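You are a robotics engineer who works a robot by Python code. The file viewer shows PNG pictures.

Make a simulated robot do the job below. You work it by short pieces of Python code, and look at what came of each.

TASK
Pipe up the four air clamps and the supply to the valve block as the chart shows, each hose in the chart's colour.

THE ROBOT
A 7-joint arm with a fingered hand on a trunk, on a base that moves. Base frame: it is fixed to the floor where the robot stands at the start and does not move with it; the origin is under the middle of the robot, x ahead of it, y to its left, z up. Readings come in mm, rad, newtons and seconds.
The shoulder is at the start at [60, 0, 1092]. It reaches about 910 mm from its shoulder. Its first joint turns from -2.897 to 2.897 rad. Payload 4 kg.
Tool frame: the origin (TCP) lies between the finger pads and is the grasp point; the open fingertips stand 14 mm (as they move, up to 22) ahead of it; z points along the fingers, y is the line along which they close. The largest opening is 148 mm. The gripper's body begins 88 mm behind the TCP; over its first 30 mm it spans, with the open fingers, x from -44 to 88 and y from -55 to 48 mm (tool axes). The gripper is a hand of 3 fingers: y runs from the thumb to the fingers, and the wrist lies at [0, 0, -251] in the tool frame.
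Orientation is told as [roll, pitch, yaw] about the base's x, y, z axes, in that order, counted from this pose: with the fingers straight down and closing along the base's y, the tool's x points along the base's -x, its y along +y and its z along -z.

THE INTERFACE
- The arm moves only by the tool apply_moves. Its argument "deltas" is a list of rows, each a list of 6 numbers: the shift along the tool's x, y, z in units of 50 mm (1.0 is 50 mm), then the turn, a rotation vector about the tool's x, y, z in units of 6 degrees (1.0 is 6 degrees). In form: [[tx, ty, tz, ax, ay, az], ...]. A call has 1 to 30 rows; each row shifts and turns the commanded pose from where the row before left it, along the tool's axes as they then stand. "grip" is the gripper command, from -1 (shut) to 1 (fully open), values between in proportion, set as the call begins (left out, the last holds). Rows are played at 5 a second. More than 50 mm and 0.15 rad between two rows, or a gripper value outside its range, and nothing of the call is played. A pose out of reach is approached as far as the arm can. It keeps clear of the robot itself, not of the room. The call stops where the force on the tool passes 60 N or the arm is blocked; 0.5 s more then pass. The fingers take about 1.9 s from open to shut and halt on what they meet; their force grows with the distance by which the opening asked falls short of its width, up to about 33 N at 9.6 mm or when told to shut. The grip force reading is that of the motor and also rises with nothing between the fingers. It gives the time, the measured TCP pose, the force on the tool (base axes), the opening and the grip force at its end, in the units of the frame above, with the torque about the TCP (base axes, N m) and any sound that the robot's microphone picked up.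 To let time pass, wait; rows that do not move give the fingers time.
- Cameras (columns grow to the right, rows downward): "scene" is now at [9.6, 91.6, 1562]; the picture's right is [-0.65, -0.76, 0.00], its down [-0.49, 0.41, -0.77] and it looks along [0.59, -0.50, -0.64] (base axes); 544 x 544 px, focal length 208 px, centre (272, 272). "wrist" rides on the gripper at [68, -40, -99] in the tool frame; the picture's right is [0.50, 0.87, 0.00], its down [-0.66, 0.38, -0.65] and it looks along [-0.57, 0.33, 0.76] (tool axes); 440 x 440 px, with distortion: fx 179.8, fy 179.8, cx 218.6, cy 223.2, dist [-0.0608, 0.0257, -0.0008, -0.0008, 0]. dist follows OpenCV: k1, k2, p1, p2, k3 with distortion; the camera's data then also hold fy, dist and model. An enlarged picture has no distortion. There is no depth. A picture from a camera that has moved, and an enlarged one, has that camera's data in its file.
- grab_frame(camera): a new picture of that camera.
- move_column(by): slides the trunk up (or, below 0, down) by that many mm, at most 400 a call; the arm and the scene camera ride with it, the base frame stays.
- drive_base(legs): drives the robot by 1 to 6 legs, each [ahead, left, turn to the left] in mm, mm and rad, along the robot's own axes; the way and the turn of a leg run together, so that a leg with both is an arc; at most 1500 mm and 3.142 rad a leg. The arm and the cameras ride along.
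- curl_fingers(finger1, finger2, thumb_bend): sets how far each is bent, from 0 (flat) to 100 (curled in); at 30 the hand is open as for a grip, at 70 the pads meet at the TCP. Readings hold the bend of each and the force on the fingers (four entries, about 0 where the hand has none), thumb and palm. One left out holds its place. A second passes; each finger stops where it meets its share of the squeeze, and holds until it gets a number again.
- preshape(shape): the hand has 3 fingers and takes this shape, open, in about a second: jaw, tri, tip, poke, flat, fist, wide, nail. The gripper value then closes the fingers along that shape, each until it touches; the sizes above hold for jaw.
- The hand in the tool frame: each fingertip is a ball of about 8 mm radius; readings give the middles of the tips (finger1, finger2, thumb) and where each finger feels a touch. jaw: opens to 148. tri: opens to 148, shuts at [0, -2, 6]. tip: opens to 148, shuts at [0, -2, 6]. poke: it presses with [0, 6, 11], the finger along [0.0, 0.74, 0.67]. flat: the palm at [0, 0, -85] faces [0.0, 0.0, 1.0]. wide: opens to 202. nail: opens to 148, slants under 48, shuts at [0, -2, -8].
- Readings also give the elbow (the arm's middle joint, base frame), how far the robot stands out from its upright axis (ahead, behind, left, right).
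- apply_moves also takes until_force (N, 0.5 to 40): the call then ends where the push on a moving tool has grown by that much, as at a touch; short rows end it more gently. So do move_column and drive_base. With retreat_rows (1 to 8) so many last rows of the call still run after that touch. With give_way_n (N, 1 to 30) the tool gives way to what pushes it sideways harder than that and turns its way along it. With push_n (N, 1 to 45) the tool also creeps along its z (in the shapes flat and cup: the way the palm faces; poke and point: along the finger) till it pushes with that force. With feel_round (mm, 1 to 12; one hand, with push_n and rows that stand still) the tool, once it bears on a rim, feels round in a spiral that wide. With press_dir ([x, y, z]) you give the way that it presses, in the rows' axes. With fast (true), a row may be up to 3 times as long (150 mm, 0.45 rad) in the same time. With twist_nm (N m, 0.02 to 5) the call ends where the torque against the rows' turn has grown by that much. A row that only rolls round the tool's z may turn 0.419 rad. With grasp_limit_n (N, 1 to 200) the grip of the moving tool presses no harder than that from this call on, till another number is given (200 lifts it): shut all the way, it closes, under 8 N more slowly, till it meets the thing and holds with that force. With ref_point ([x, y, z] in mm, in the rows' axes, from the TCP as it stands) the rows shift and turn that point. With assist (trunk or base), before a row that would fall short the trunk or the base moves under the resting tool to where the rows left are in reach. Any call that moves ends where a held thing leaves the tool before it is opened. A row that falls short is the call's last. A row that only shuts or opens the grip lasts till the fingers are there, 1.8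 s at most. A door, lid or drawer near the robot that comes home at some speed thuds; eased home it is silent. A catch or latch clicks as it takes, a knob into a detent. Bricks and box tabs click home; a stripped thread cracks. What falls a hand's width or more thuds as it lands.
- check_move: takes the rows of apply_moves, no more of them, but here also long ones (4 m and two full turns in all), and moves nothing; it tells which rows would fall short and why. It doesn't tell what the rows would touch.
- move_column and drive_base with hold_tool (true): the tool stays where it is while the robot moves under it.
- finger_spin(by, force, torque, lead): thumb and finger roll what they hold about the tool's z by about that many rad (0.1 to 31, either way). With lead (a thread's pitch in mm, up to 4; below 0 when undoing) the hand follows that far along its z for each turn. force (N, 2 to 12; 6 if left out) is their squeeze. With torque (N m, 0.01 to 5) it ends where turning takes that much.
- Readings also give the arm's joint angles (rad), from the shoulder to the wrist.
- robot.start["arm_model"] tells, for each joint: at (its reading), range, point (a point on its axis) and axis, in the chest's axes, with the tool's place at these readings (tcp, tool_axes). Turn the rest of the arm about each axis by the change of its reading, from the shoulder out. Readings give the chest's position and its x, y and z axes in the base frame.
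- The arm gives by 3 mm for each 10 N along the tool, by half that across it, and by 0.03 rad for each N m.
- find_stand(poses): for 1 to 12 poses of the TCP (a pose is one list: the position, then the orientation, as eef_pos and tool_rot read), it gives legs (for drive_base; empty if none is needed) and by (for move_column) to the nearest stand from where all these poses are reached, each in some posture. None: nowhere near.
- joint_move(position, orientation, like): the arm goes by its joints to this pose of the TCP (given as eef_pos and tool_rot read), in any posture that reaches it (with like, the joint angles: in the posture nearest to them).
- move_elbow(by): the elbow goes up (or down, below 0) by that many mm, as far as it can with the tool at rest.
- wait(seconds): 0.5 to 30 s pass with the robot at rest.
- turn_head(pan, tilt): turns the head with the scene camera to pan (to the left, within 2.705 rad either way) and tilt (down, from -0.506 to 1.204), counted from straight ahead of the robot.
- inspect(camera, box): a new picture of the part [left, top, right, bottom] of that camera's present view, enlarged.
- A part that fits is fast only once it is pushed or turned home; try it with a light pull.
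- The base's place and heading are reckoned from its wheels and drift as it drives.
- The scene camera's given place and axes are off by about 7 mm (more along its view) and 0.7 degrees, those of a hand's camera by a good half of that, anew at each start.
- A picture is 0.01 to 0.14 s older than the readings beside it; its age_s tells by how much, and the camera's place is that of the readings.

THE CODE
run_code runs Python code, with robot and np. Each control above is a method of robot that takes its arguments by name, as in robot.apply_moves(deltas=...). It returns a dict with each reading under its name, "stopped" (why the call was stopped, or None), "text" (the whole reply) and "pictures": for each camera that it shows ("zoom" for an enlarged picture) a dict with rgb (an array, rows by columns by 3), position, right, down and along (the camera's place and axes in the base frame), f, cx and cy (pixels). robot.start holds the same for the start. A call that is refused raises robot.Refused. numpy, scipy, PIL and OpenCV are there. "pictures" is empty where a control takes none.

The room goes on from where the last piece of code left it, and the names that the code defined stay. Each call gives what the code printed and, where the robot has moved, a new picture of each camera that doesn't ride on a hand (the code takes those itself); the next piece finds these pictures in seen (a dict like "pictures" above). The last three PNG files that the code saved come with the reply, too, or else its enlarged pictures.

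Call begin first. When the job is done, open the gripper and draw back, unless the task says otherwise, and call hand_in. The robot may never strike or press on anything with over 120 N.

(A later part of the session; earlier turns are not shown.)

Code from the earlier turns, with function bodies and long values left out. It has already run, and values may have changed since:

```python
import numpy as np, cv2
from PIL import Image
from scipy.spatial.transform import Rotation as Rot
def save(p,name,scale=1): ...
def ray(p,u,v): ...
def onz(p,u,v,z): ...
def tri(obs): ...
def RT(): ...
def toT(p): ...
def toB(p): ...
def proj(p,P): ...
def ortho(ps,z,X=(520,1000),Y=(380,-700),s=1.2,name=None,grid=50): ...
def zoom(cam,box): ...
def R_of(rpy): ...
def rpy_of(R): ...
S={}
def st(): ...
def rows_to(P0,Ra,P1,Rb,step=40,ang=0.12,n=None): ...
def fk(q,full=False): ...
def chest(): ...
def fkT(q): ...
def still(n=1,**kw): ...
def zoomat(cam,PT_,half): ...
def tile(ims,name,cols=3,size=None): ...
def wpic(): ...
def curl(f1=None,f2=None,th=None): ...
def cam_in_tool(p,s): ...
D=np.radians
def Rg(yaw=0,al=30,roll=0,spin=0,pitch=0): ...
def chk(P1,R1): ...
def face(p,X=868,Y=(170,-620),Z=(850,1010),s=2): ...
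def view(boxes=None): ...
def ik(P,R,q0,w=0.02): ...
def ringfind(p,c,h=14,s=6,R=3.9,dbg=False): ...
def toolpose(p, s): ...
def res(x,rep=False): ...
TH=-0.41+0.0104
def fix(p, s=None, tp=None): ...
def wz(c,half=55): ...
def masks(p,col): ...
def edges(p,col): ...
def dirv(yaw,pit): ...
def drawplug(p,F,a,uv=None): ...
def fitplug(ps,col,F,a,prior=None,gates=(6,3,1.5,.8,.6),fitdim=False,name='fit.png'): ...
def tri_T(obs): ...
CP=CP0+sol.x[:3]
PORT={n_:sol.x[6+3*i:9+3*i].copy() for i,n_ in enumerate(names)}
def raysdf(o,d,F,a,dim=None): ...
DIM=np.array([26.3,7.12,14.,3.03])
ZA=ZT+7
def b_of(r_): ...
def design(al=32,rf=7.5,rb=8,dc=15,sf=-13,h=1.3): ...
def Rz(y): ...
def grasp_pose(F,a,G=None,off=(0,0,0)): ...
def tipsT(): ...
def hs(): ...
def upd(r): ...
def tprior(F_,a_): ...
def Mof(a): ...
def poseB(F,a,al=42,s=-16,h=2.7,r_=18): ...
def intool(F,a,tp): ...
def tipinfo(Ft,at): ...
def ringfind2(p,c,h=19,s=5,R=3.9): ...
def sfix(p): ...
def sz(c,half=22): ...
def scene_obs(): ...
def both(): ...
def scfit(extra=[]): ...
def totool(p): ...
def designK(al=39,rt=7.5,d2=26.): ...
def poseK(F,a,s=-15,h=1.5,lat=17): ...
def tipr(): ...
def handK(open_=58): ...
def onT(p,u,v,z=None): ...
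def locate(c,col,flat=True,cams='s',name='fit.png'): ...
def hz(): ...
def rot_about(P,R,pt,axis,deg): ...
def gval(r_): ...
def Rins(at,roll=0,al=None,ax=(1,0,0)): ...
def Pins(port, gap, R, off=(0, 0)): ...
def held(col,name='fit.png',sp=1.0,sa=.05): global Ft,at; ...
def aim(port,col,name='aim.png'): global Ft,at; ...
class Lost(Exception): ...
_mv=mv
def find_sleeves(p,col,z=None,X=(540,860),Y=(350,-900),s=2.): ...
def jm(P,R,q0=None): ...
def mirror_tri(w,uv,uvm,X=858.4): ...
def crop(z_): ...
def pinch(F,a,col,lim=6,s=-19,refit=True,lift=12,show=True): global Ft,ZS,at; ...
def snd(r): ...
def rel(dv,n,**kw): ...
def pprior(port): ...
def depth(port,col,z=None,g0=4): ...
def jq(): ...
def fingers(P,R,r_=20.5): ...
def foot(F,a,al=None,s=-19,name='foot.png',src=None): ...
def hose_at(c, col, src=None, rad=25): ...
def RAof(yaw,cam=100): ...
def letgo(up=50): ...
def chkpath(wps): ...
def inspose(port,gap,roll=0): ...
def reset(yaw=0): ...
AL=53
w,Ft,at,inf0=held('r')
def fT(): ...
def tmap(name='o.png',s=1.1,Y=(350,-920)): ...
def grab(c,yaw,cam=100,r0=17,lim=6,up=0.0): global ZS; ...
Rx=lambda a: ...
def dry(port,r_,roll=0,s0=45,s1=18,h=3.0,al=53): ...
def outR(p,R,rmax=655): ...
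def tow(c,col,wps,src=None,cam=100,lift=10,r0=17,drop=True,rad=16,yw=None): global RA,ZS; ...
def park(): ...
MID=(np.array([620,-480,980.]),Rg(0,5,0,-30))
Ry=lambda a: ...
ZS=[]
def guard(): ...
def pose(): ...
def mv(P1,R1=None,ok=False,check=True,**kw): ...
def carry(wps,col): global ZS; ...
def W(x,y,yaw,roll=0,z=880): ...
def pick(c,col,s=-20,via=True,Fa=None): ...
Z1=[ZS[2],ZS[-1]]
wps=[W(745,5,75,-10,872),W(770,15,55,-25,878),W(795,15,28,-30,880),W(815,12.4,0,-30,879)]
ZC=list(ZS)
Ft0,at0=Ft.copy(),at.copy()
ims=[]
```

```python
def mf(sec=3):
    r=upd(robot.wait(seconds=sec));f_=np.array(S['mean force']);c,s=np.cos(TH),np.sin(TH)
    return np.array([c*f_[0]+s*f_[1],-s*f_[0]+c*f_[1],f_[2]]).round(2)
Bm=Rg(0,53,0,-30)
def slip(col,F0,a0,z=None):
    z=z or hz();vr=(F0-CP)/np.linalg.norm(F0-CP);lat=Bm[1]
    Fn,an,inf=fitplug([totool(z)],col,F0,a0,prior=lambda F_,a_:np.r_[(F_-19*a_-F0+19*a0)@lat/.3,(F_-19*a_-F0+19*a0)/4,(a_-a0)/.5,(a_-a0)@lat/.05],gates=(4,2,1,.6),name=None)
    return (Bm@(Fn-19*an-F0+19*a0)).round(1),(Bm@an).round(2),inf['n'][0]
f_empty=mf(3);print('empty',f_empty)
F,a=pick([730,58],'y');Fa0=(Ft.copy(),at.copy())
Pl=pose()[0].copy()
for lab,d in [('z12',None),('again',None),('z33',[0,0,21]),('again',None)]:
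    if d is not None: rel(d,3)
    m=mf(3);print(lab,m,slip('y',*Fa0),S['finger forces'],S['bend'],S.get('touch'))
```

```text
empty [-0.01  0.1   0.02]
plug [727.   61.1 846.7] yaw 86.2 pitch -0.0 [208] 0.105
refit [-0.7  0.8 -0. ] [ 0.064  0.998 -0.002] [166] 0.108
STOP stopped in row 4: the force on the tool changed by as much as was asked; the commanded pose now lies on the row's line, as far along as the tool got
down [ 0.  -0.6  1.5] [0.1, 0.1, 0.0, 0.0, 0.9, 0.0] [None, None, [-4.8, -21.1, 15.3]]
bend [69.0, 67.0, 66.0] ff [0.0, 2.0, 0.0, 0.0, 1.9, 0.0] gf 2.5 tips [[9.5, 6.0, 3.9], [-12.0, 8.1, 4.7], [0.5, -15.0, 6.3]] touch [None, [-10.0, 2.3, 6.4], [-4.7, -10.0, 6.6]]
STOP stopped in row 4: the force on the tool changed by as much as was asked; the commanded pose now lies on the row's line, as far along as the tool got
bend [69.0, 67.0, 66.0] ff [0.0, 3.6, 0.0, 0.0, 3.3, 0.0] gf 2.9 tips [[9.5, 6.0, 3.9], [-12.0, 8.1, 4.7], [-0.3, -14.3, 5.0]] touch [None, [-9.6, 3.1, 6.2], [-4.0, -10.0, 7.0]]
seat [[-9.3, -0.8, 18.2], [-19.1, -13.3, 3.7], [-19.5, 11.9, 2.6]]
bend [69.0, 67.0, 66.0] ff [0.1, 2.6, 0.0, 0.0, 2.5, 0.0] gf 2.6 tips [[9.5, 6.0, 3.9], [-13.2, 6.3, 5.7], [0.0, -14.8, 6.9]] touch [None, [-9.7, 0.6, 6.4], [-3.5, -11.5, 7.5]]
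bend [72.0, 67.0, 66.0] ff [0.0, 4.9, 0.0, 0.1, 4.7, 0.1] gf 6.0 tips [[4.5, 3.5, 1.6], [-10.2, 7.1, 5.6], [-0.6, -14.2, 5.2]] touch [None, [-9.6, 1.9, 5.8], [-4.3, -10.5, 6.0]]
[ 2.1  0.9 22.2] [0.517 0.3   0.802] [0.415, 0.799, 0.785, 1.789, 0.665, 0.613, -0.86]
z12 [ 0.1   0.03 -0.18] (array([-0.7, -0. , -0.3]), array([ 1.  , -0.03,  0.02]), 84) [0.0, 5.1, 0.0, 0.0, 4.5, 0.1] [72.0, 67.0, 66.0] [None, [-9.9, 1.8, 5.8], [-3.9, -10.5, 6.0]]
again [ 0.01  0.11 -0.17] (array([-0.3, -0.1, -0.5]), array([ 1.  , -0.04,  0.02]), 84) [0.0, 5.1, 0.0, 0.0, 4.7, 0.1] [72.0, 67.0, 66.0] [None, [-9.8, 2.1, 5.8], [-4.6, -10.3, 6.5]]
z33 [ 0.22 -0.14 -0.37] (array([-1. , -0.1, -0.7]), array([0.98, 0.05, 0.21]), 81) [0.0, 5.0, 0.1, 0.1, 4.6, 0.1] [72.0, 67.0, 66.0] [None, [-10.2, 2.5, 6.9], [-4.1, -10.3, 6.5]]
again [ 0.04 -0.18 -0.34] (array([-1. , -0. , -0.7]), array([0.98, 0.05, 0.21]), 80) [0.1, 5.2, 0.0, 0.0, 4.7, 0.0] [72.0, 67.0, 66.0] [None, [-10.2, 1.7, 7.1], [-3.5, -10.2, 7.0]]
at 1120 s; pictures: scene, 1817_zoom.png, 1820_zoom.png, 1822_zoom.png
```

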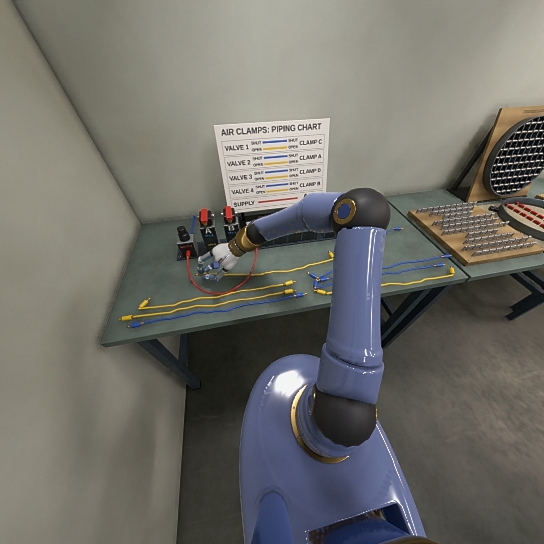

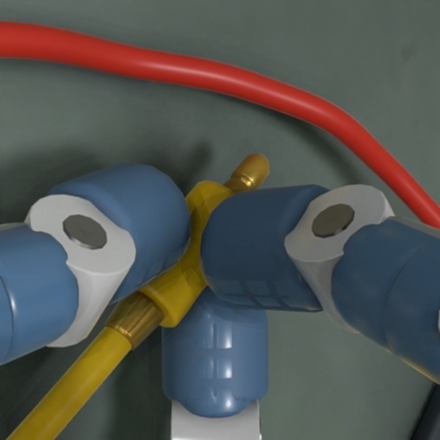

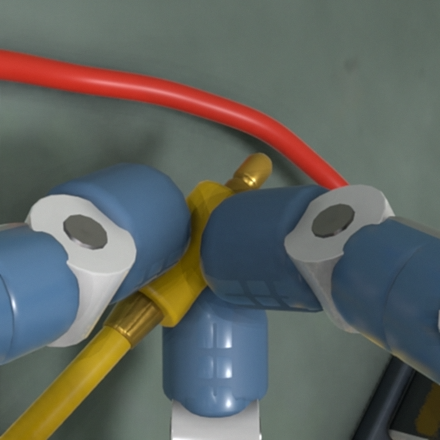

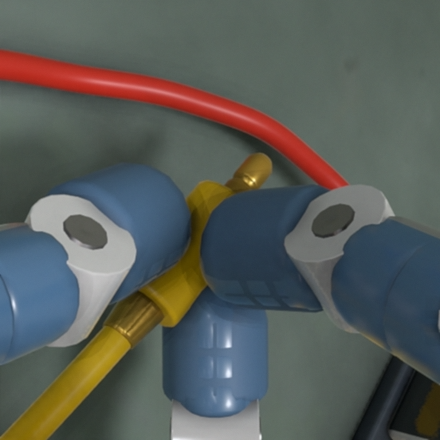

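```python
ZZ=[hz()];P,R=pose();Pq,Rq=P.copy(),R.copy()
def rep(lab):
    m=mf(2);ZZ.append(hz());print(lab,m,S['finger forces'],S['bend'],S['fingertips'],S['joint angles'])
try:
    mv(Pq+[45,0,0],Rq,step=18,until_force=30) if False else _mv(Pq+[45,0,0],Rq,step=18);rep('+45X')
    _mv(Pq,Rq,step=18);rep('back')
    _mv(Pq,Rot.from_euler('z',D(-25)).as_matrix()@Rq,step=18,ang=.08);rep('yaw-25')
    _mv(Pq,Rq,step=18,ang=.08);rep('back')
finally:
    tile([z['rgb'][120:400,60:340] for z in ZZ],'t.png',5,280)
```

```text
+45X [-0.1   0.1  -0.38] [0.0, 4.9, 0.0, 0.0, 4.6, 0.0] [72.0, 67.0, 66.0] [[4.5, 3.5, 1.6], [-12.3, 8.0, 4.8], [-0.6, -14.2, 5.2]] [0.333, 0.829, 0.714, 1.583, 0.6, 0.738, -0.75]
back [ 0.04 -0.14 -0.1 ] [0.1, 4.9, 0.1, 0.0, 4.5, 0.0] [72.0, 67.0, 66.0] [[4.5, 3.5, 1.6], [-12.3, 8.0, 4.8], [-0.6, -14.2, 5.2]] [0.424, 0.749, 0.794, 1.784, 0.665, 0.649, -0.822]
yaw-25 [ 0.01  0.13 -0.03] [0.0, 4.4, 0.0, 0.0, 4.2, 0.0] [72.0, 67.0, 66.0] [[4.5, 3.5, 1.6], [-12.3, 8.0, 4.8], [-0.6, -14.2, 5.2]] [0.63, 0.778, 1.126, 2.084, 0.997, 0.03, -0.901]
back [-0.17  0.01 -0.22] [0.1, 4.2, 0.0, 0.0, 4.1, 0.0] [72.0, 67.0, 66.0] [[4.5, 3.5, 1.6], [-12.3, 8.0, 4.8], [-0.6, -14.2, 5.2]] [0.417, 0.749, 0.785, 1.78, 0.67, 0.653, -0.824]
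at 1134 s; pictures: scene, t.png
```

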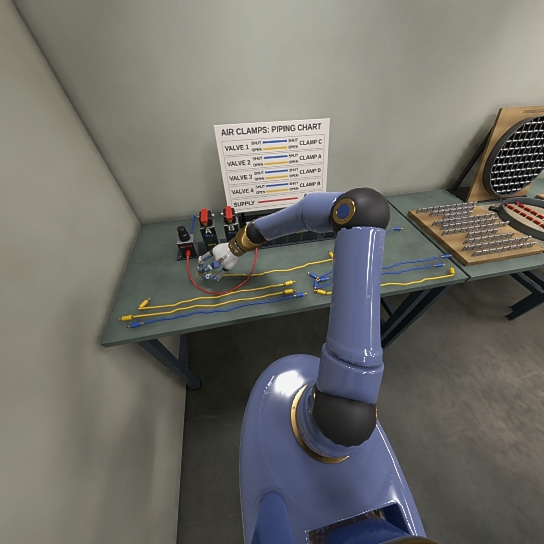

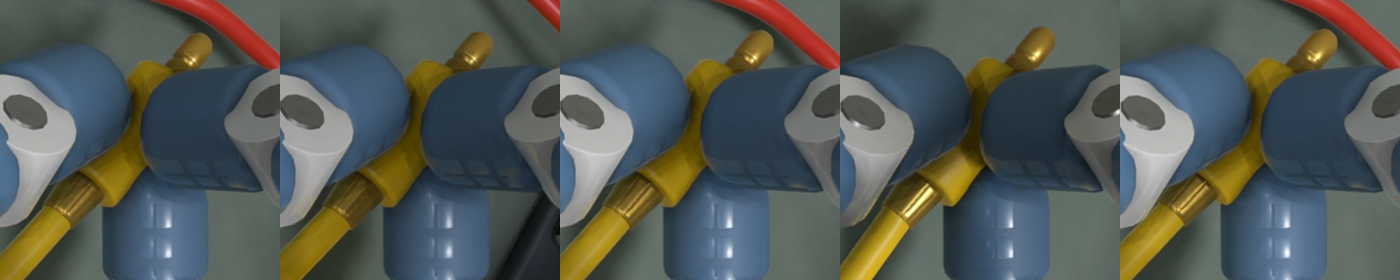

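```python
_mv(Pl+[0,0,-8],Rq,step=10)
ZZ=[hz()]
for i in range(9):
    r=rel([0,0,-1.5],1);still(1)
    tp=tipsT();print(i,round(pose()[0][2],1),(tp[:,2]-ZA).round(1),fT(),S['finger forces'],S['bend'],S.get('touch'))
    if fT()[2]>16: break
ZZ.append(hz())
rel([0,0,8],3);rel([0,0,12],3);still(1);hs();ZZ.append(hz())
tile([z['rgb'][120:400,60:340] for z in ZZ],'t.png',3,420)
```

```text
0 861.3 [18.1  5.3  5.1] [-0.4  0.6  0.8] [0.1, 4.8, 0.0, 0.1, 4.9, 0.1] [72.0, 67.0, 67.0] [None, [-10.7, 1.7, 6.8], [-4.2, -10.1, 6.7]]
1 861.1 [19.9  6.5  5.5] [-0.6  0.4  1.8] [0.0, 3.2, 0.0, 0.1, 3.4, 0.1] [70.0, 68.0, 65.0] [None, [-9.5, 0.6, 6.7], [-4.5, -10.5, 6.2]]
2 859.7 [16.2  5.1  4.1] [-0.1  0.2  4. ] [0.0, 6.1, 0.0, 0.0, 7.2, 0.0] [72.0, 68.0, 66.0] [None, [-8.5, 1.9, 5.6], [-3.9, -10.0, 6.2]]
3 859.3 [15.8  5.2  4.4] [-1.7  0.2  6.6] [0.0, 6.9, 0.0, 0.0, 8.0, 0.0] [72.0, 68.0, 66.0] [None, [-9.3, 2.1, 6.3], [-4.5, -9.2, 5.9]]
4 858.1 [14.6  5.5  3.2] [-1.2  0.7  9.7] [0.1, 8.5, 0.0, 0.0, 9.4, 0.0] [72.0, 68.0, 66.0] [None, [-8.6, 3.1, 5.4], [-4.0, -9.8, 6.3]]
5 857.7 [14.2  5.1  2.8] [-1.6  1.7 11. ] [0.0, 8.7, 0.0, 0.0, 11.2, 0.0] [72.0, 68.0, 66.0] [None, [-8.5, 3.2, 5.9], [-3.9, -8.4, 5.7]]
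6 856.8 [14.   4.5  1.9] [-3.   0.8 13.8] [2.0, 9.5, 0.0, 0.1, 11.9, 0.1] [72.0, 68.0, 66.0] [[1.6, 2.9, 10.1], [-8.2, 3.0, 4.9], [-2.7, -8.3, 5.8]]
7 856.4 [14.5  4.2  2.6] [-3.6 -1.5 17.5] [5.3, 7.7, 0.0, 0.1, 12.6, 0.0] [72.0, 68.0, 66.0] [[3.0, 3.1, 10.6], [-8.3, 3.6, 4.5], [-2.5, -8.2, 5.6]]
bend [71.0, 67.0, 66.0] ff [0.0, 3.7, 0.1, 0.0, 3.7, 0.0] gf 4.8 tips [[6.3, 3.4, 2.9], [-10.0, 8.4, 6.3], [-0.4, -13.6, 5.2]] touch [None, [-9.2, 1.8, 7.0], [-3.5, -9.0, 7.0]]
at 1145 s; pictures: scene, t.png
```

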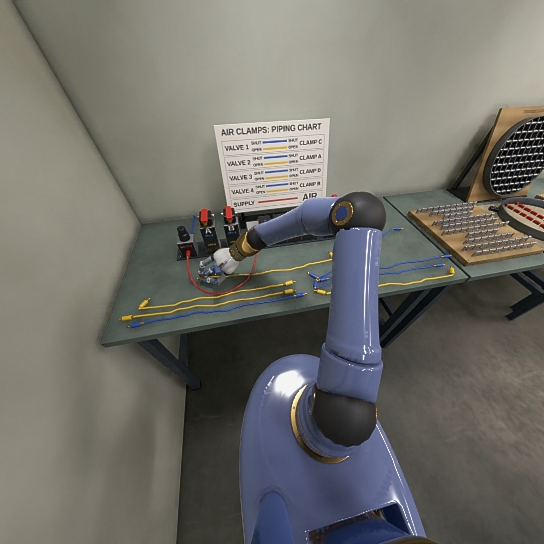

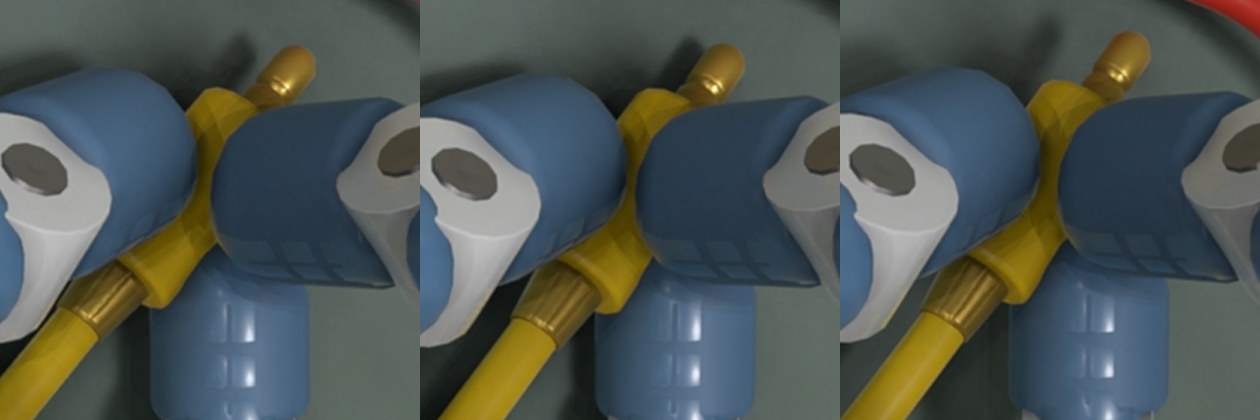

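```python
def putdown():
    P,R=pose();r=mv([P[0],P[1],ZA+22],R,step=8,until_force=3) if P[2]>ZA+24 else None
    r=mv([P[0],P[1],ZA+8],R,step=2.5,until_force=2.5)
    still(1,grip=gval(19),grasp_limit_n=200);still(1);mv(pose()[0]+[0,0,12],R,step=6,until_force=5)
def refit(F,a,col,sp=3):
    still(1);z=hz()
    Fn,an,inf=fitplug([z],col,F,a,prior=lambda F_,a_:np.r_[(F_[2]-F[2])/.2,(a_[2]-a[2])/.005,(F_-F)/sp],gates=(3,1.5,.8),name=None);print('refit',(Fn-F).round(1),an.round(3),inf['n'],inf['rms'])
    return (Fn,an,z) if inf['n'][0]>60 else (F,a,z)
def contact():
    t=S.get('touch')
    if not t or t[1] is None or t[2] is None: return None
    return round(float(np.linalg.norm(np.array(t[1])-t[2])),1)
def pinch(F,a,col,lim=6,s=-20,lift=12,show=True,press=5.5,r0=17.3):
    global Ft,at,ZS
    still(1,grip=gval(20.5),grasp_limit_n=200)
    P_,R_=poseB(F,a,AL,s=s,h=2,r_=17.3)
    if np.linalg.norm(pose()[0]-P_-[0,0,14])>10: mv(P_+[0,0,22],R_)
    mv(P_+[0,0,13],R_)
    F,a,z=refit(F,a,col);ZS=[z]
    P_,R_=poseB(F,a,AL,s=s,h=2,r_=17.3)
    still(1,grip=gval(r0));mv(P_+[0,0,9],R_,step=3,until_force=4)
    e=P_-pose()[0];e[2]=0
    if np.linalg.norm(e)>1.0: rel(e*.6,1)
    r=rel([0,0,-14],7,until_force=2.0);print('down',(pose()[0]-P_).round(1),S['finger forces'],S.get('touch'))
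    if not r['stopped'] or pose()[0][2]-P_[2]>4: raise Lost('no table touch where expected')
    for i in range(5):
        rel([0,0,-.8],1);still(1)
        if S['finger forces'][1]+S['finger forces'][4]>press: break
    print('press',(pose()[0]-P_).round(1),S['finger forces'],S.get('touch'),((tipsT()-F)@Mof(a)).round(1).tolist());ZS.append(hz())
    still(1,grip=gval(13),grasp_limit_n=4);still(1);hs();print('closed',((tipsT()-F)@Mof(a)).round(1).tolist());ZS.append(hz());Pg,Rgr=ZS[-1]['tp']
    Ft,at=intool(F,a,(Pg,Rgr))
    rel([0,0,lift+1],4);hs();ZS.append(hz())
    if S['finger forces'][1]<.8: raise Lost('not lifted')
    still(1,grip=gval(11.4),grasp_limit_n=lim);still(2);hs();print('chord',contact());ZS.append(hz())
    if show:tile([z_['rgb'][120:400,60:340] for z_ in ZS],'t.png',5,280)
putdown();P,R=pose()
Fg=P+R@Ft;ag=R@at;ag[2]=0;ag/=np.linalg.norm(ag);Fg[2]=ZA
pinch(Fg,ag,'y');print(Ft,at)
```

```text
STOP stopped in row 7: the force on the tool changed by as much as was asked; the commanded pose now lies on the row's line, as far along as the tool got
refit [1.6 2.2 0. ] [ 0.009  1.    -0.001] [174] 0.122
down [0.3 0.8 0.9] [0.0, 0.1, 0.0, 0.0, 1.7, 0.1] [None, None, [-4.4, -16.9, 13.5]]
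press [0.1 0.6 0.8] [0.0, 0.7, 0.0, 0.0, 5.2, 0.0] [None, [-20.0, 6.0, 9.5], [-5.4, -17.4, 15.4]] [[-5.0, 1.0, 23.7], [-18.8, -16.1, 3.2], [-18.3, 13.4, 3.7]]
bend [71.0, 67.0, 66.0] ff [0.1, 4.4, 0.0, 0.0, 7.0, 0.0] gf 4.1 tips [[8.3, 4.8, 3.4], [-10.9, 9.1, 6.3], [-0.2, -13.8, 5.0]] touch [None, [-9.1, 3.4, 6.8], [-4.1, -10.4, 8.8]]
closed [[-12.6, -0.3, 16.5], [-19.0, -13.6, 3.2], [-21.4, 11.6, 2.3]]
bend [69.0, 66.0, 66.0] ff [0.1, 3.5, 0.0, 0.0, 3.3, 0.0] gf 3.4 tips [[9.5, 4.9, 4.4], [-12.4, 7.2, 6.1], [0.0, -14.8, 5.2]] touch [None, [-9.7, 2.6, 6.1], [-4.7, -10.5, 6.8]]
bend [69.0, 66.0, 66.0] ff [0.0, 3.4, 0.0, 0.0, 3.2, 0.0] gf 2.8 tips [[9.5, 4.9, 4.4], [-12.4, 7.2, 6.1], [0.0, -14.8, 5.2]] touch [None, [-10.8, 2.3, 6.3], [-3.5, -10.0, 7.4]]
chord 14.3
[ 3.253  1.42  22.844] [0.52  0.303 0.798]
at 1160 s; pictures: scene, t.png
```

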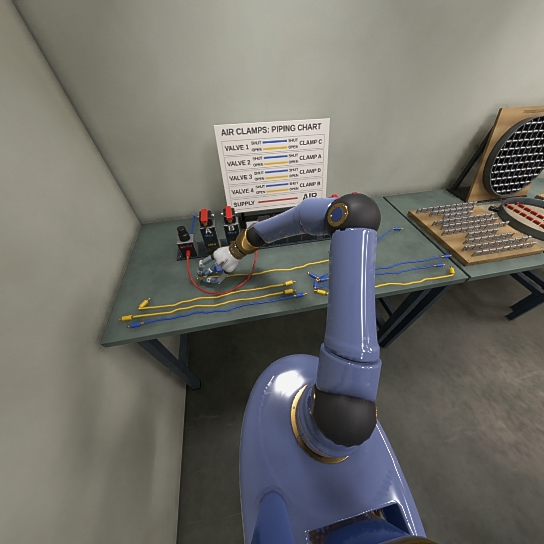

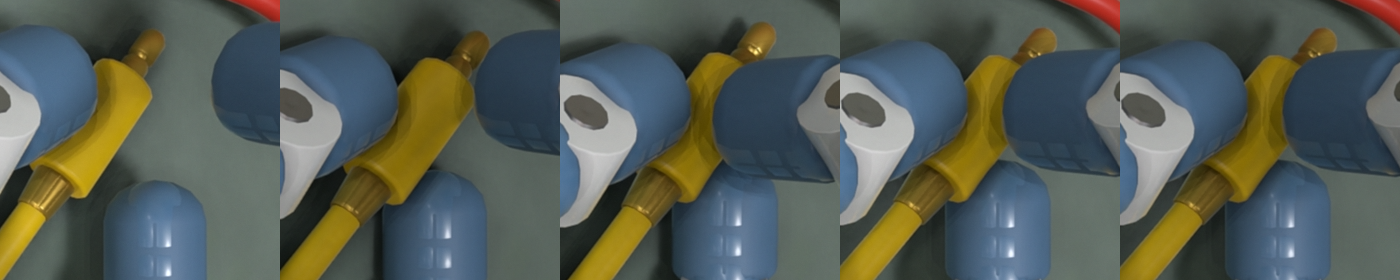

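```python
still(1,grip=gval(9.5),grasp_limit_n=6);still(2);hs()
rel([0,0,12],2)
ZZ=[hz()];Pq,Rq=[x.copy() for x in pose()]
def rep(lab):
    still(1);ZZ.append(hz());print(lab,S['finger forces'],S['bend'],S['grasp_force'],contact(),S['joint angles'])
try:
    for k in range(2):
        _mv(Pq,Rot.from_euler('z',D(-35)).as_matrix()@Rq,step=18,ang=.08);rep('yaw-35')
        _mv(Pq,Rq,step=18,ang=.08);rep('back')
finally:
    tile([z['rgb'][120:400,60:340] for z in ZZ],'t.png',5,280)
```

```text
bend [69.0, 66.0, 66.0] ff [0.1, 3.5, 0.0, 0.0, 3.3, 0.0] gf 3.2 tips [[9.5, 4.9, 4.4], [-12.4, 7.2, 6.1], [0.0, -14.8, 5.2]] touch [None, [-9.8, 2.6, 6.3], [-4.0, -10.0, 7.0]]
yaw-35 [0.1, 3.3, 0.0, 0.0, 3.2, 0.0] [69.0, 66.0, 66.0] 3.0 14.1 [0.679, 0.925, 1.271, 2.136, 0.956, -0.244, -0.857]
back [0.0, 3.3, 0.0, 0.0, 3.2, 0.1] [69.0, 66.0, 66.0] 3.3 14.6 [0.374, 0.785, 0.744, 1.728, 0.651, 0.709, -0.85]
yaw-35 [0.0, 2.8, 0.0, 0.1, 2.9, 0.0] [69.0, 66.0, 66.0] 3.0 13.8 [0.682, 0.965, 1.302, 2.136, 1.002, -0.284, -0.925]
back [0.1, 2.6, 0.1, 0.0, 2.7, 0.0] [69.0, 66.0, 66.0] 2.5 12.9 [0.337, 0.766, 0.693, 1.721, 0.698, 0.728, -0.874]
at 1172 s; pictures: scene, t.png
```

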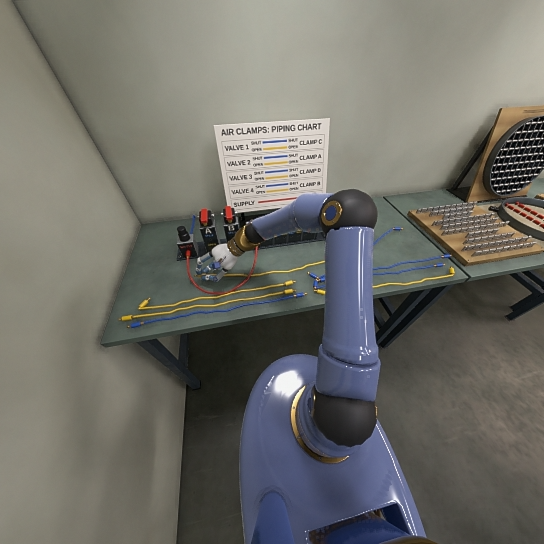

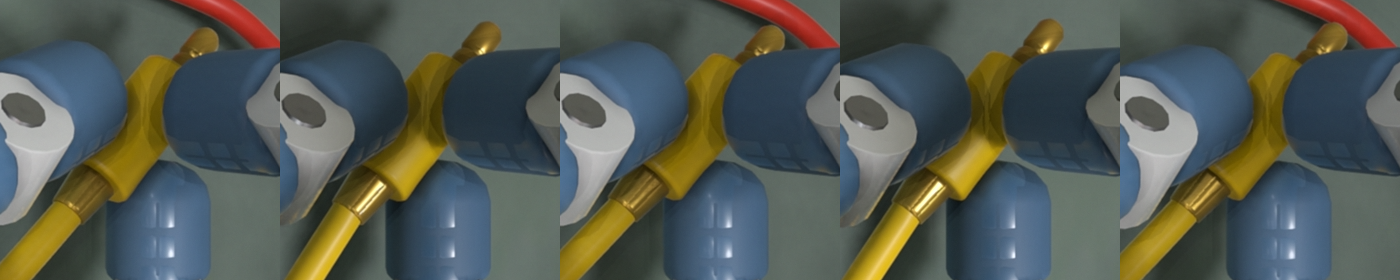

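```python
def repinch(col,**kw):
    putdown();P,R=pose()
    Fg=P+R@Ft;ag=R@at;ag[2]=0;ag/=np.linalg.norm(ag);Fg[2]=ZA
    pinch(Fg,ag,col,**kw)
def ffm(n=4):
    v=[]
    for i in range(n): still(1);v.append((S['finger forces'][1]+S['finger forces'][4])/2)
    return round(float(np.mean(v)),2)
repinch('y',show=False)
rel([0,0,12],2)
ZZ=[hz()];Pq,Rq=[x.copy() for x in pose()];print(ffm(2))
def rep(lab):
    f_=ffm(2);ZZ.append(hz());print(lab,f_,S['bend'],S['grasp_force'],S['joint angles'][4:6])
try:
    for k in range(2):
        _mv(Pq,Rot.from_euler('z',D(-35)).as_matrix()@Rq,step=18,ang=.025);rep('yaw-35')
        _mv(Pq,Rq,step=18,ang=.025);rep('back')
finally:
    tile([z['rgb'][120:400,60:340] for z in ZZ],'t.png',5,280)
```

```text
STOP stopped in row 5: the force on the tool changed by as much as was asked; the commanded pose now lies on the row's line, as far along as the tool got
refit [ 0.3  1.  -0. ] [ 0.029  1.    -0.002] [168] 0.123
down [0.2 0.8 0.6] [0.1, 0.0, 0.0, 0.0, 1.3, 0.1] [None, None, [-5.3, -18.3, 14.6]]
press [-0.7  1.  -0.7] [0.0, 0.6, 0.0, 0.1, 6.0, 0.0] [None, [-19.0, 6.3, 9.5], [-5.1, -16.8, 15.6]] [[-2.8, 0.7, 22.2], [-19.2, -14.6, 1.3], [-18.7, 14.6, 1.6]]
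bend [70.0, 67.0, 66.0] ff [0.0, 3.3, 0.0, 0.1, 6.0, 0.0] gf 4.2 tips [[7.7, 5.3, 3.1], [-11.8, 9.0, 5.1], [-0.6, -14.6, 4.5]] touch [None, [-10.3, 2.9, 5.9], [-4.0, -11.6, 9.6]]
closed [[-11.8, -1.7, 16.7], [-19.2, -14.7, 3.5], [-21.2, 11.4, 2.2]]
bend [69.0, 66.0, 65.0] ff [0.0, 2.5, 0.0, 0.0, 2.4, 0.1] gf 2.7 tips [[9.8, 5.9, 4.0], [-13.1, 8.4, 5.3], [-0.1, -14.0, 4.5]] touch [None, [-10.4, 2.1, 5.3], [-4.7, -10.1, 6.7]]
bend [69.0, 66.0, 65.0] ff [0.0, 2.4, 0.1, 0.0, 2.3, 0.0] gf 2.7 tips [[9.8, 5.9, 4.0], [-13.1, 8.4, 5.3], [-0.1, -14.0, 4.5]] touch [None, [-10.1, 1.9, 6.3], [-4.3, -10.2, 5.7]]
chord 13.4
2.45
yaw-35 2.23 [69.0, 66.0, 65.0] 3.1 [1.023, -0.314]
back 2.32 [69.0, 67.0, 65.0] 3.2 [0.733, 0.723]
yaw-35 2.15 [69.0, 67.0, 65.0] 3.1 [1.084, -0.349]
back 2.23 [69.0, 67.0, 65.0] 3.3 [0.785, 0.744]
at 1213 s; pictures: scene, t.png
```

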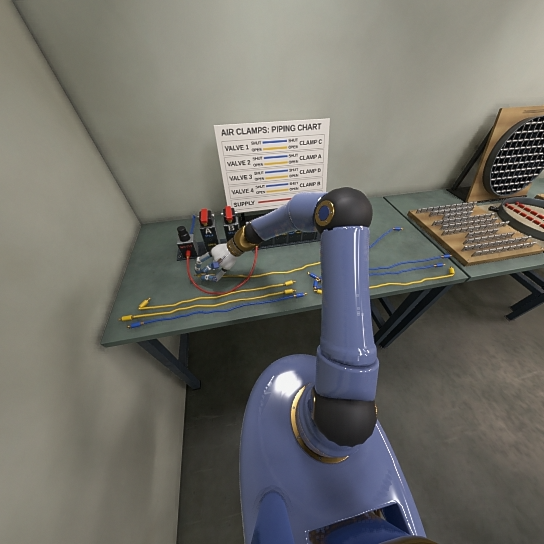

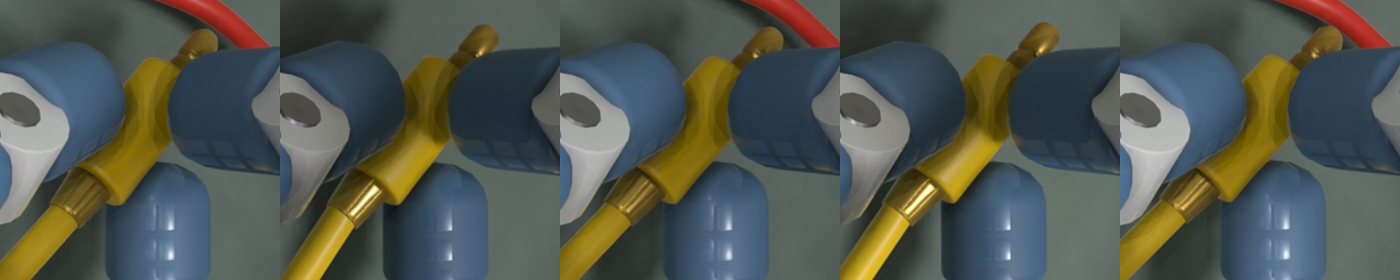

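```python
def pinch(F,a,col,lim=6,s=-20,lift=12,show=True,press=5.5,r0=17.3):
    global Ft,at,ZS
    still(1,grip=gval(20.5),grasp_limit_n=200)
    P_,R_=poseB(F,a,AL,s=s,h=2,r_=17.3)
    if np.linalg.norm(pose()[0]-P_-[0,0,14])>10: mv(P_+[0,0,22],R_)
    mv(P_+[0,0,13],R_)
    F,a,z=refit(F,a,col);ZS=[z]
    P_,R_=poseB(F,a,AL,s=s,h=2,r_=17.3)
    still(1,grip=gval(r0));mv(P_+[0,0,9],R_,step=3,until_force=4)
    e=P_-pose()[0];e[2]=0
    if np.linalg.norm(e)>1.0: rel(e*.6,1)
    r=rel([0,0,-14],7,until_force=2.0);dz=(pose()[0]-P_).round(1);t=S.get('touch')
    if not r['stopped'] or dz[2]>3.2: ZS.append(hz());tile([z_['rgb'] for z_ in ZS],'t.png',2,440);raise Lost('no table touch where expected %s %s'%(dz,t))
    for i in range(5):
        rel([0,0,-.8],1);still(1)
        if S['finger forces'][1]+S['finger forces'][4]>press or fT()[2]>press+2: break
    print('down',dz,'press',(pose()[0]-P_).round(1),S['finger forces'],S.get('touch'));ZS.append(hz())
    still(1,grip=gval(12),grasp_limit_n=lim);still(1);print('closed',S['finger forces'],((tipsT()-F)@Mof(a)).round(1).tolist());ZS.append(hz());Pg,Rgr=ZS[-1]['tp']
    Ft,at=intool(F,a,(Pg,Rgr))
    rel([0,0,lift+1],4);still(1);hs();ZS.append(hz())
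    if show:tile([z_['rgb'][120:400,60:340] for z_ in ZS],'t.png',4,280)
    if S['finger forces'][1]<.8: raise Lost('not lifted')
def carry(wps,col,step=12,ang=.028,drop=.72):
    global ZS
    ZS=[hz()];f0=ffm(1)
    try:
        for P1,R1 in wps:
            mv(P1,R1,step=step,ang=ang);f1=ffm(1);print(pose()[0].round(0),f1,S['finger forces'][0],S['bend'],S['joint angles']);ZS.append(hz())
            if f1<drop*f0: raise Lost('squeeze falling')
    finally:
        tile([z_['rgb'][90:410,40:360] for z_ in ZS],'t.png',min(5,len(ZS)),270)
repinch('y',show=False)
wps=[W(742,55,75,0,872),W(770,35,52,-6,878),W(797,18,25,-12,880),W(815,12.4,0,-15,879)]
print(chkpath(wps))
carry(wps,'y')
```

```text
STOP stopped in row 7: the force on the tool changed by as much as was asked; the commanded pose now lies on the row's line, as far along as the tool got
refit [ 0.9  0.4 -0. ] [ 0.045  0.999 -0.002] [164] 0.126
down [-0.8 -0.2 -0.6] press [-0.7 -0.4 -0.7] [0.1, 0.3, 0.0, 0.0, 5.6, 0.0] [None, None, [-4.2, -18.0, 15.8]]
closed [0.1, 2.8, 0.0, 0.1, 4.4, 0.0] [[-12.6, -0.5, 18.2], [-17.9, -13.9, 3.9], [-20.3, 12.2, 4.4]]
bend [70.0, 66.0, 66.0] ff [0.0, 2.8, 0.1, 0.0, 2.9, 0.0] gf 3.0 tips [[7.6, 5.1, 3.9], [-13.3, 7.5, 6.6], [0.4, -14.8, 5.9]] touch [None, [-10.5, 1.4, 6.7], [-4.3, -10.3, 5.9]]
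every row is in reach
[736.  37. 884.] 2.9 0.0 [70.0, 66.0, 66.0] [0.394, 0.672, 0.721, 1.908, 0.997, 0.499, -0.986]
[755.  21. 891.] 2.55 0.1 [70.0, 66.0, 66.0] [0.745, 1.056, 1.395, 2.122, 1.058, -0.445, -1.117]
[779.  13. 891.] 2.35 0.0 [70.0, 67.0, 66.0] [0.51, 1.077, 1.401, 2.128, 0.885, -1.075, -0.648]
[793.  15. 891.] 2.1 0.1 [70.0, 67.0, 66.0] [0.183, 1.08, 1.293, 1.883, 1.049, -1.482, -0.438]
at 1242 s; pictures: scene, t.png
```

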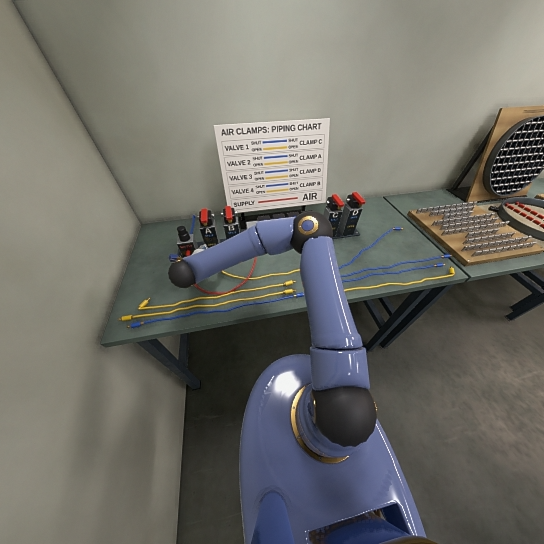

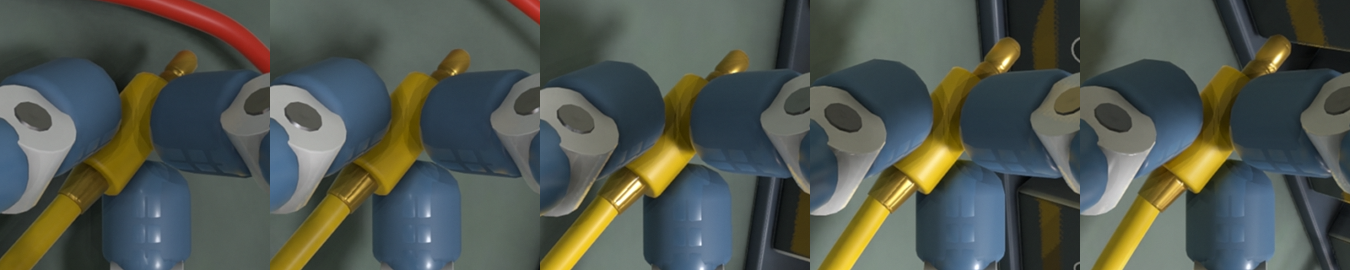

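```python
print(DIM)
P,R=pose();z=hz();s_=sz(P+R@Ft,18)
Fn,an,inf=fitplug([totool(z)],'y',Ft,at,prior=lambda F_,a_:np.r_[(F_-19*a_-Ft+19*at)/.7,(a_-at)/.5],gates=(5,3,1.5,.8,.6),name=None)
print((Bm@(Fn-19*an-Ft+19*at)).round(1),(Bm@an).round(3),inf['n'],inf['rms'])
tile([inf['ims'][0][100:800,100:800],s_['rgb']],'t.png',2,700)
```

```text
[26.3   7.12 14.    3.03]
[ 0.7 -0.3  0.5] [0.956 0.11  0.27 ] [145] 0.104
at 1242 s; pictures: t.png
```

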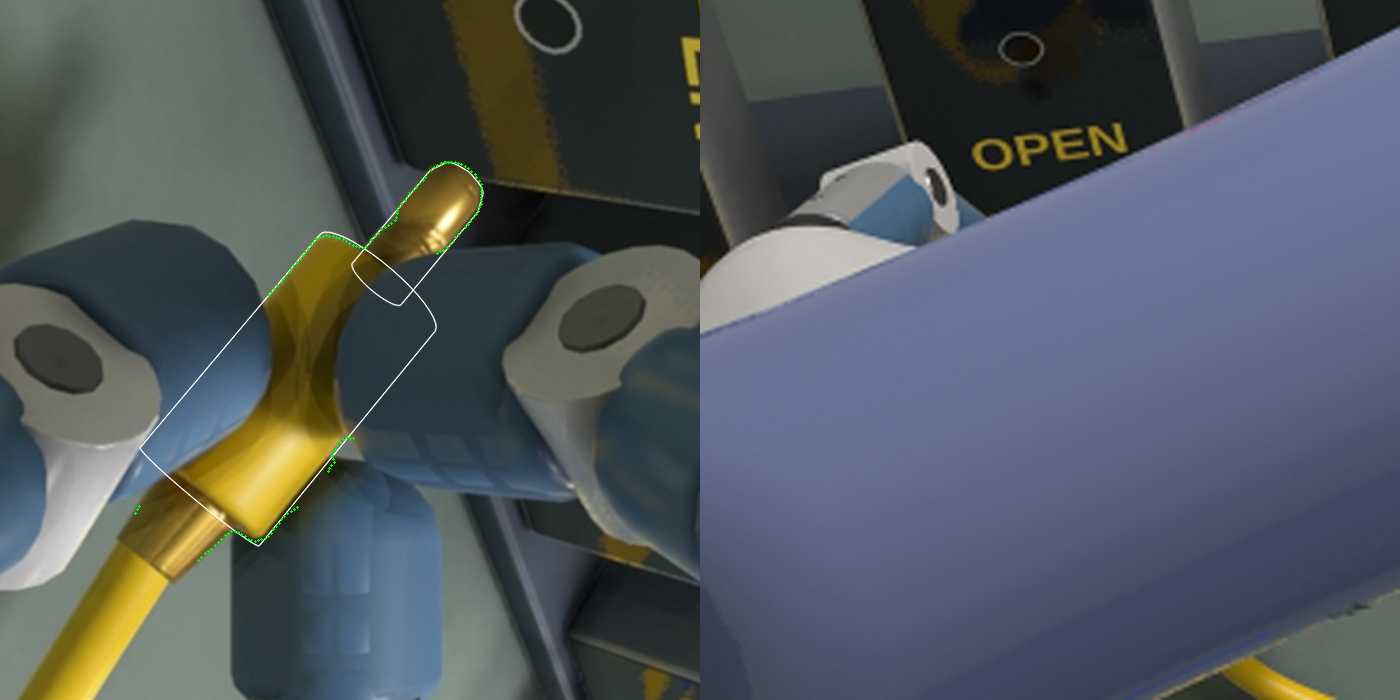

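```python
Ft,at=Fn,an
P,R=pose();v=R@at;print('axis now',v.round(3))
def Ralign(R,at,tgt):
    v=R@at;tgt=np.array(tgt,float);tgt/=np.linalg.norm(tgt);c=np.cross(v,tgt)
    return Rot.from_rotvec(c/max(np.linalg.norm(c),1e-9)*np.arcsin(np.linalg.norm(c))).as_matrix()@R
RI=Ralign(R,at,[1,0,.15]);print(RI[:,2],[f_.round(0).tolist() for f_ in fingers(Pins('AO',-8,RI),RI,11)][0])
mv(Pins('AO',18,RI),RI,step=6,ang=.025);mv(Pins('AO',7,RI),RI,step=4,ang=.025);print(ffm(1))
def held(col,sp=.7,sa=.3):
    w=hz();F0,a0=Ft.copy(),at.copy()
    Fn,an,inf=fitplug([totool(w)],col,F0,a0,prior=lambda F_,a_:np.r_[(F_-19*a_-F0+19*a0)/sp,(a_-a0)/sa],gates=(3,1.5,.8,.6),name=None)
    print('held: tip moved',(w['tp'][1]@(Fn+14*an-F0-14*a0)).round(1),'axis',(w['tp'][1]@an).round(3),inf['n'],inf['rms'])
    return w,Fn,an,inf
tip,f=aim('AO','y')
```

```text
axis now [0.956 0.177 0.233]
[ 0.706 -0.271 -0.654] [[845.0, 14.0, 889.0], [844.0, 21.0, 913.0], [832.0, 31.0, 945.0], [794.0, 44.0, 976.0]]
2.1
held: tip moved [ 0.1  0.2 -0. ] axis [ 0.989 -0.     0.15 ] [155] 0.115
tip-port [-5.4  0.3  0.8] ring (array([0. , 0.7, 1.1]), 0.84)
at 1246 s; pictures: scene, aim.png
```

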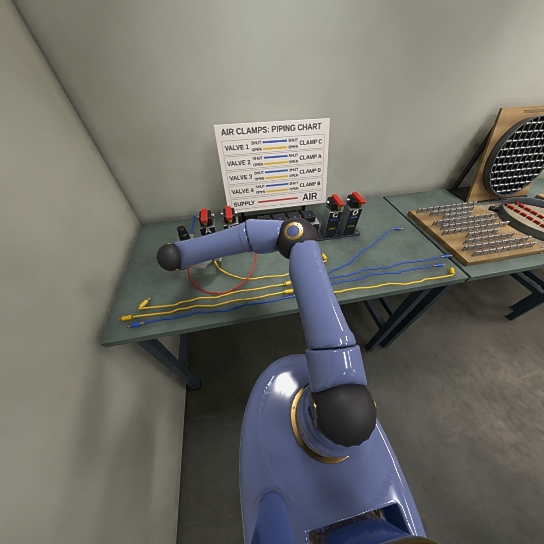

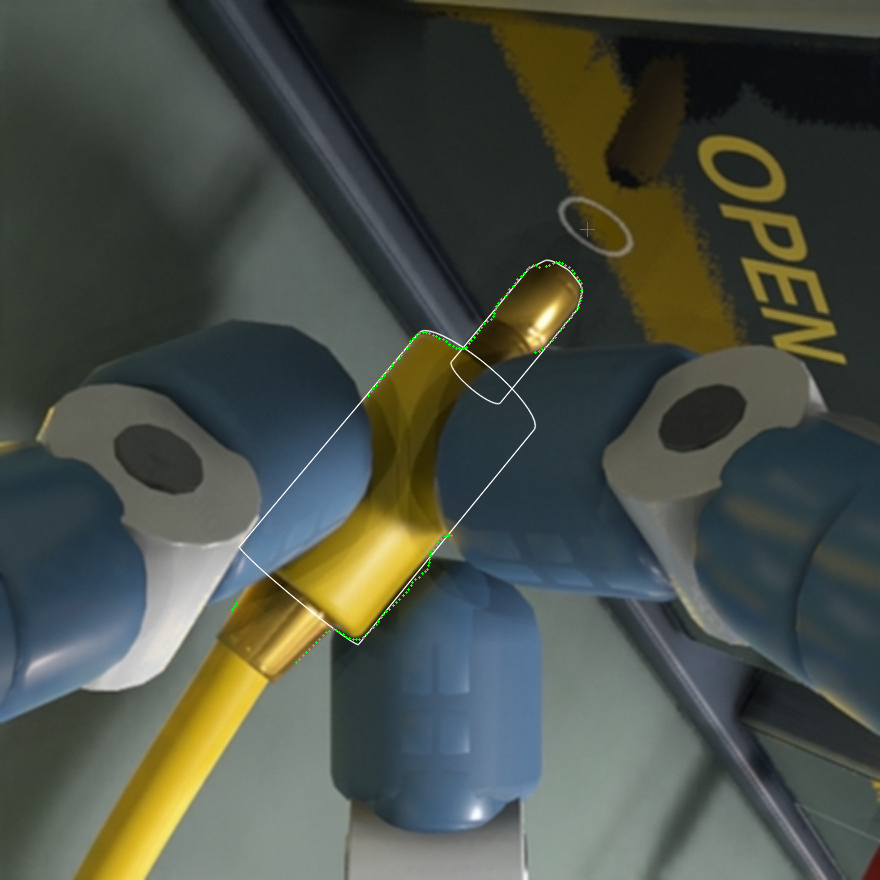

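```python
Pa=pose()[0].copy();ZS=[]
for d in ([4,0.3,0],[4,0,0],[2.5,0,2.2],[2.5,0,2.2]):
    r=rel(d,4,until_force=2.5);still(1);print((pose()[0]-Pa).round(1),bool(r['stopped']),fT(),S['finger forces']);ZS.append(hz())
    if r['stopped']: break
tile([z_['rgb'][60:380,80:400] for z_ in ZS],'t.png',4,340)
```

```text
[ 3.7 -1.  -0.7] False [-0.6 -0.5  0.4] [0.2, 2.2, 0.0, 0.1, 2.0, 0.1]
[ 7.3 -0.4 -0.6] False [0.6 0.1 0.5] [0.3, 2.1, 0.0, 0.1, 2.0, 0.0]
[ 8.7 -0.3  1.3] False [-0.4 -0.1 -0.8] [0.1, 2.2, 0.0, 0.1, 2.1, 0.1]
[11.4 -0.5  4.2] False [-1.4 -0.   0.1] [0.0, 1.8, 0.0, 0.1, 1.8, 0.1]
at 1251 s; pictures: scene, t.png
```

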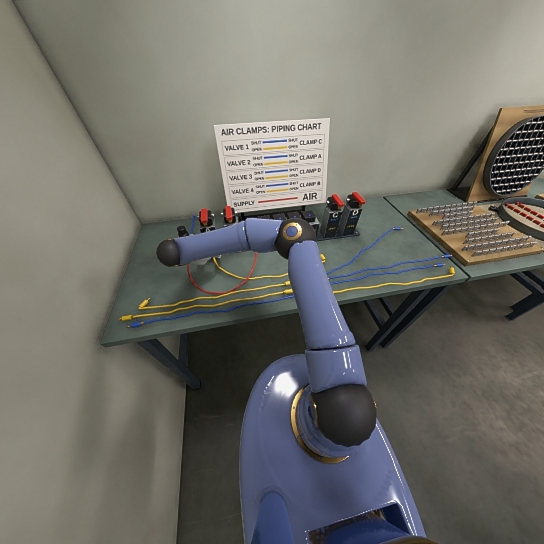

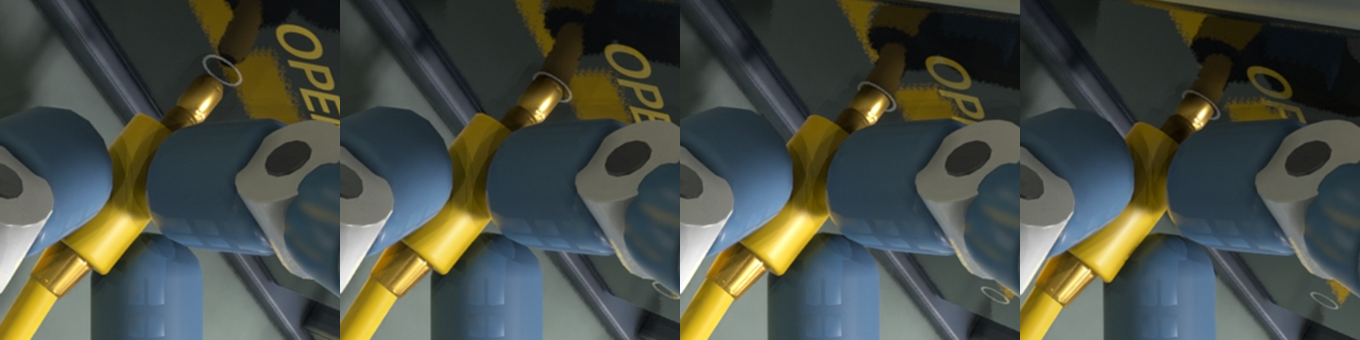

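```python
ZS=[]
for d in ([2,0,-1.2],[2,0,-.5],[1.5,0,0]):
    r=rel(d,3,until_force=3.5);still(1);print((pose()[0]-Pa).round(1),bool(r['stopped']),fT(),S['finger forces'],(tipsT()-PORT['AO']).round(1).tolist());z=hz();F,a,im=depth('AO','y',z,6.5);ZS.append(im[150:750,150:750])
    if r['stopped'] or PORT['AO'][0]-F[0]<5.6: break
tile(ZS,'t.png',3,440)
```

```text
[12.3 -0.3  3.3] False [-1.3 -0.1 -0.3] [0.0, 1.1, 0.0, 0.0, 0.9, 0.0] [[-16.6, 2.5, 16.0], [-28.4, -8.3, 6.1], [-25.7, 11.8, 0.8]]
gap 11.1 off [ 0.3 -1.3] axis [ 0.989 -0.077  0.129] [106] 0.163
[15.6 -0.7  2.8] False [-1.4 -0.7  1.2] [0.0, 1.2, 0.0, 0.0, 1.2, 0.0] [[-13.3, 2.2, 15.5], [-25.2, -8.6, 5.7], [-22.4, 11.5, 0.3]]
gap 3.9 off [ 0.4 -0.6] axis [ 0.999 -0.023  0.023] [58] 0.137
at 1254 s; pictures: scene, t.png
```

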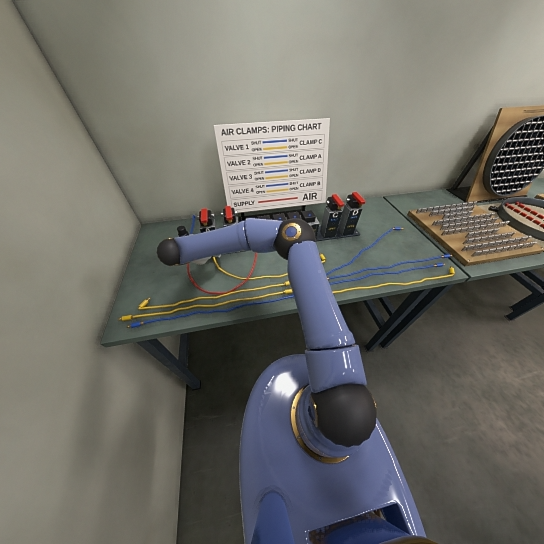

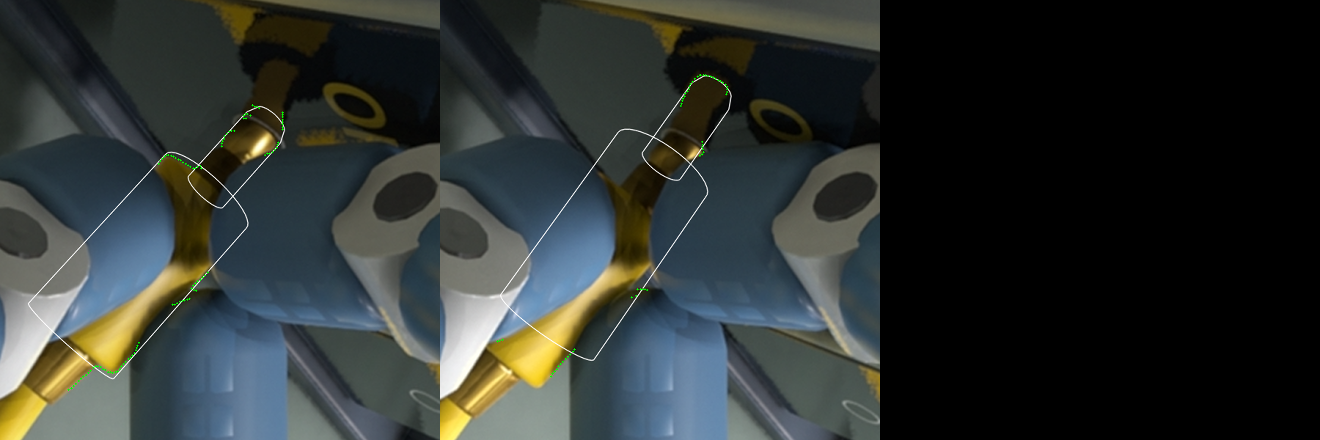

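```python
try:
    rel([-12,0,-2],4);print(S['finger forces'])
    P,R=pose();r=mv([P[0]-35,P[1]+5,ZA+24],R,step=6,ang=.03,until_force=3);print(S['finger forces'],r['stopped'])
except Lost as e: print(e)
z1=hz()
still(1,grip=gval(19),grasp_limit_n=200);still(1);print(snd({'text':S['text']}))
mv([740,0,960],Rg(15,45,-10,-30));mv([680,-150,1020],Rg(15,20,0,-30))
jm(np.array([620,-400,1040.]),Rg(0,10,0,-30));park();zs=tmap(Y=(350,-950),s=1.0)
Image.fromarray(z1['rgb']).save('t.png')
```

```text
[0.0, 0.4, 0.0, 0.0, 0.2, 0.1]
STOP stopped in row 3: the held thing left the tool; the commanded pose is now the measured one
[0.1, 0.0, 0.1, 0.0, 0.1, 0.0] stopped in row 3: the held thing left the tool; the commanded pose is now the measured one
[]
jm [0.54 0.03 0.06 1.79 0.09 1.17 0.54] [0.824, 0.028, 0.351, 1.791, 0.075, 1.169, 0.553] None
at 1269 s; pictures: scene, o.png, t.png
```

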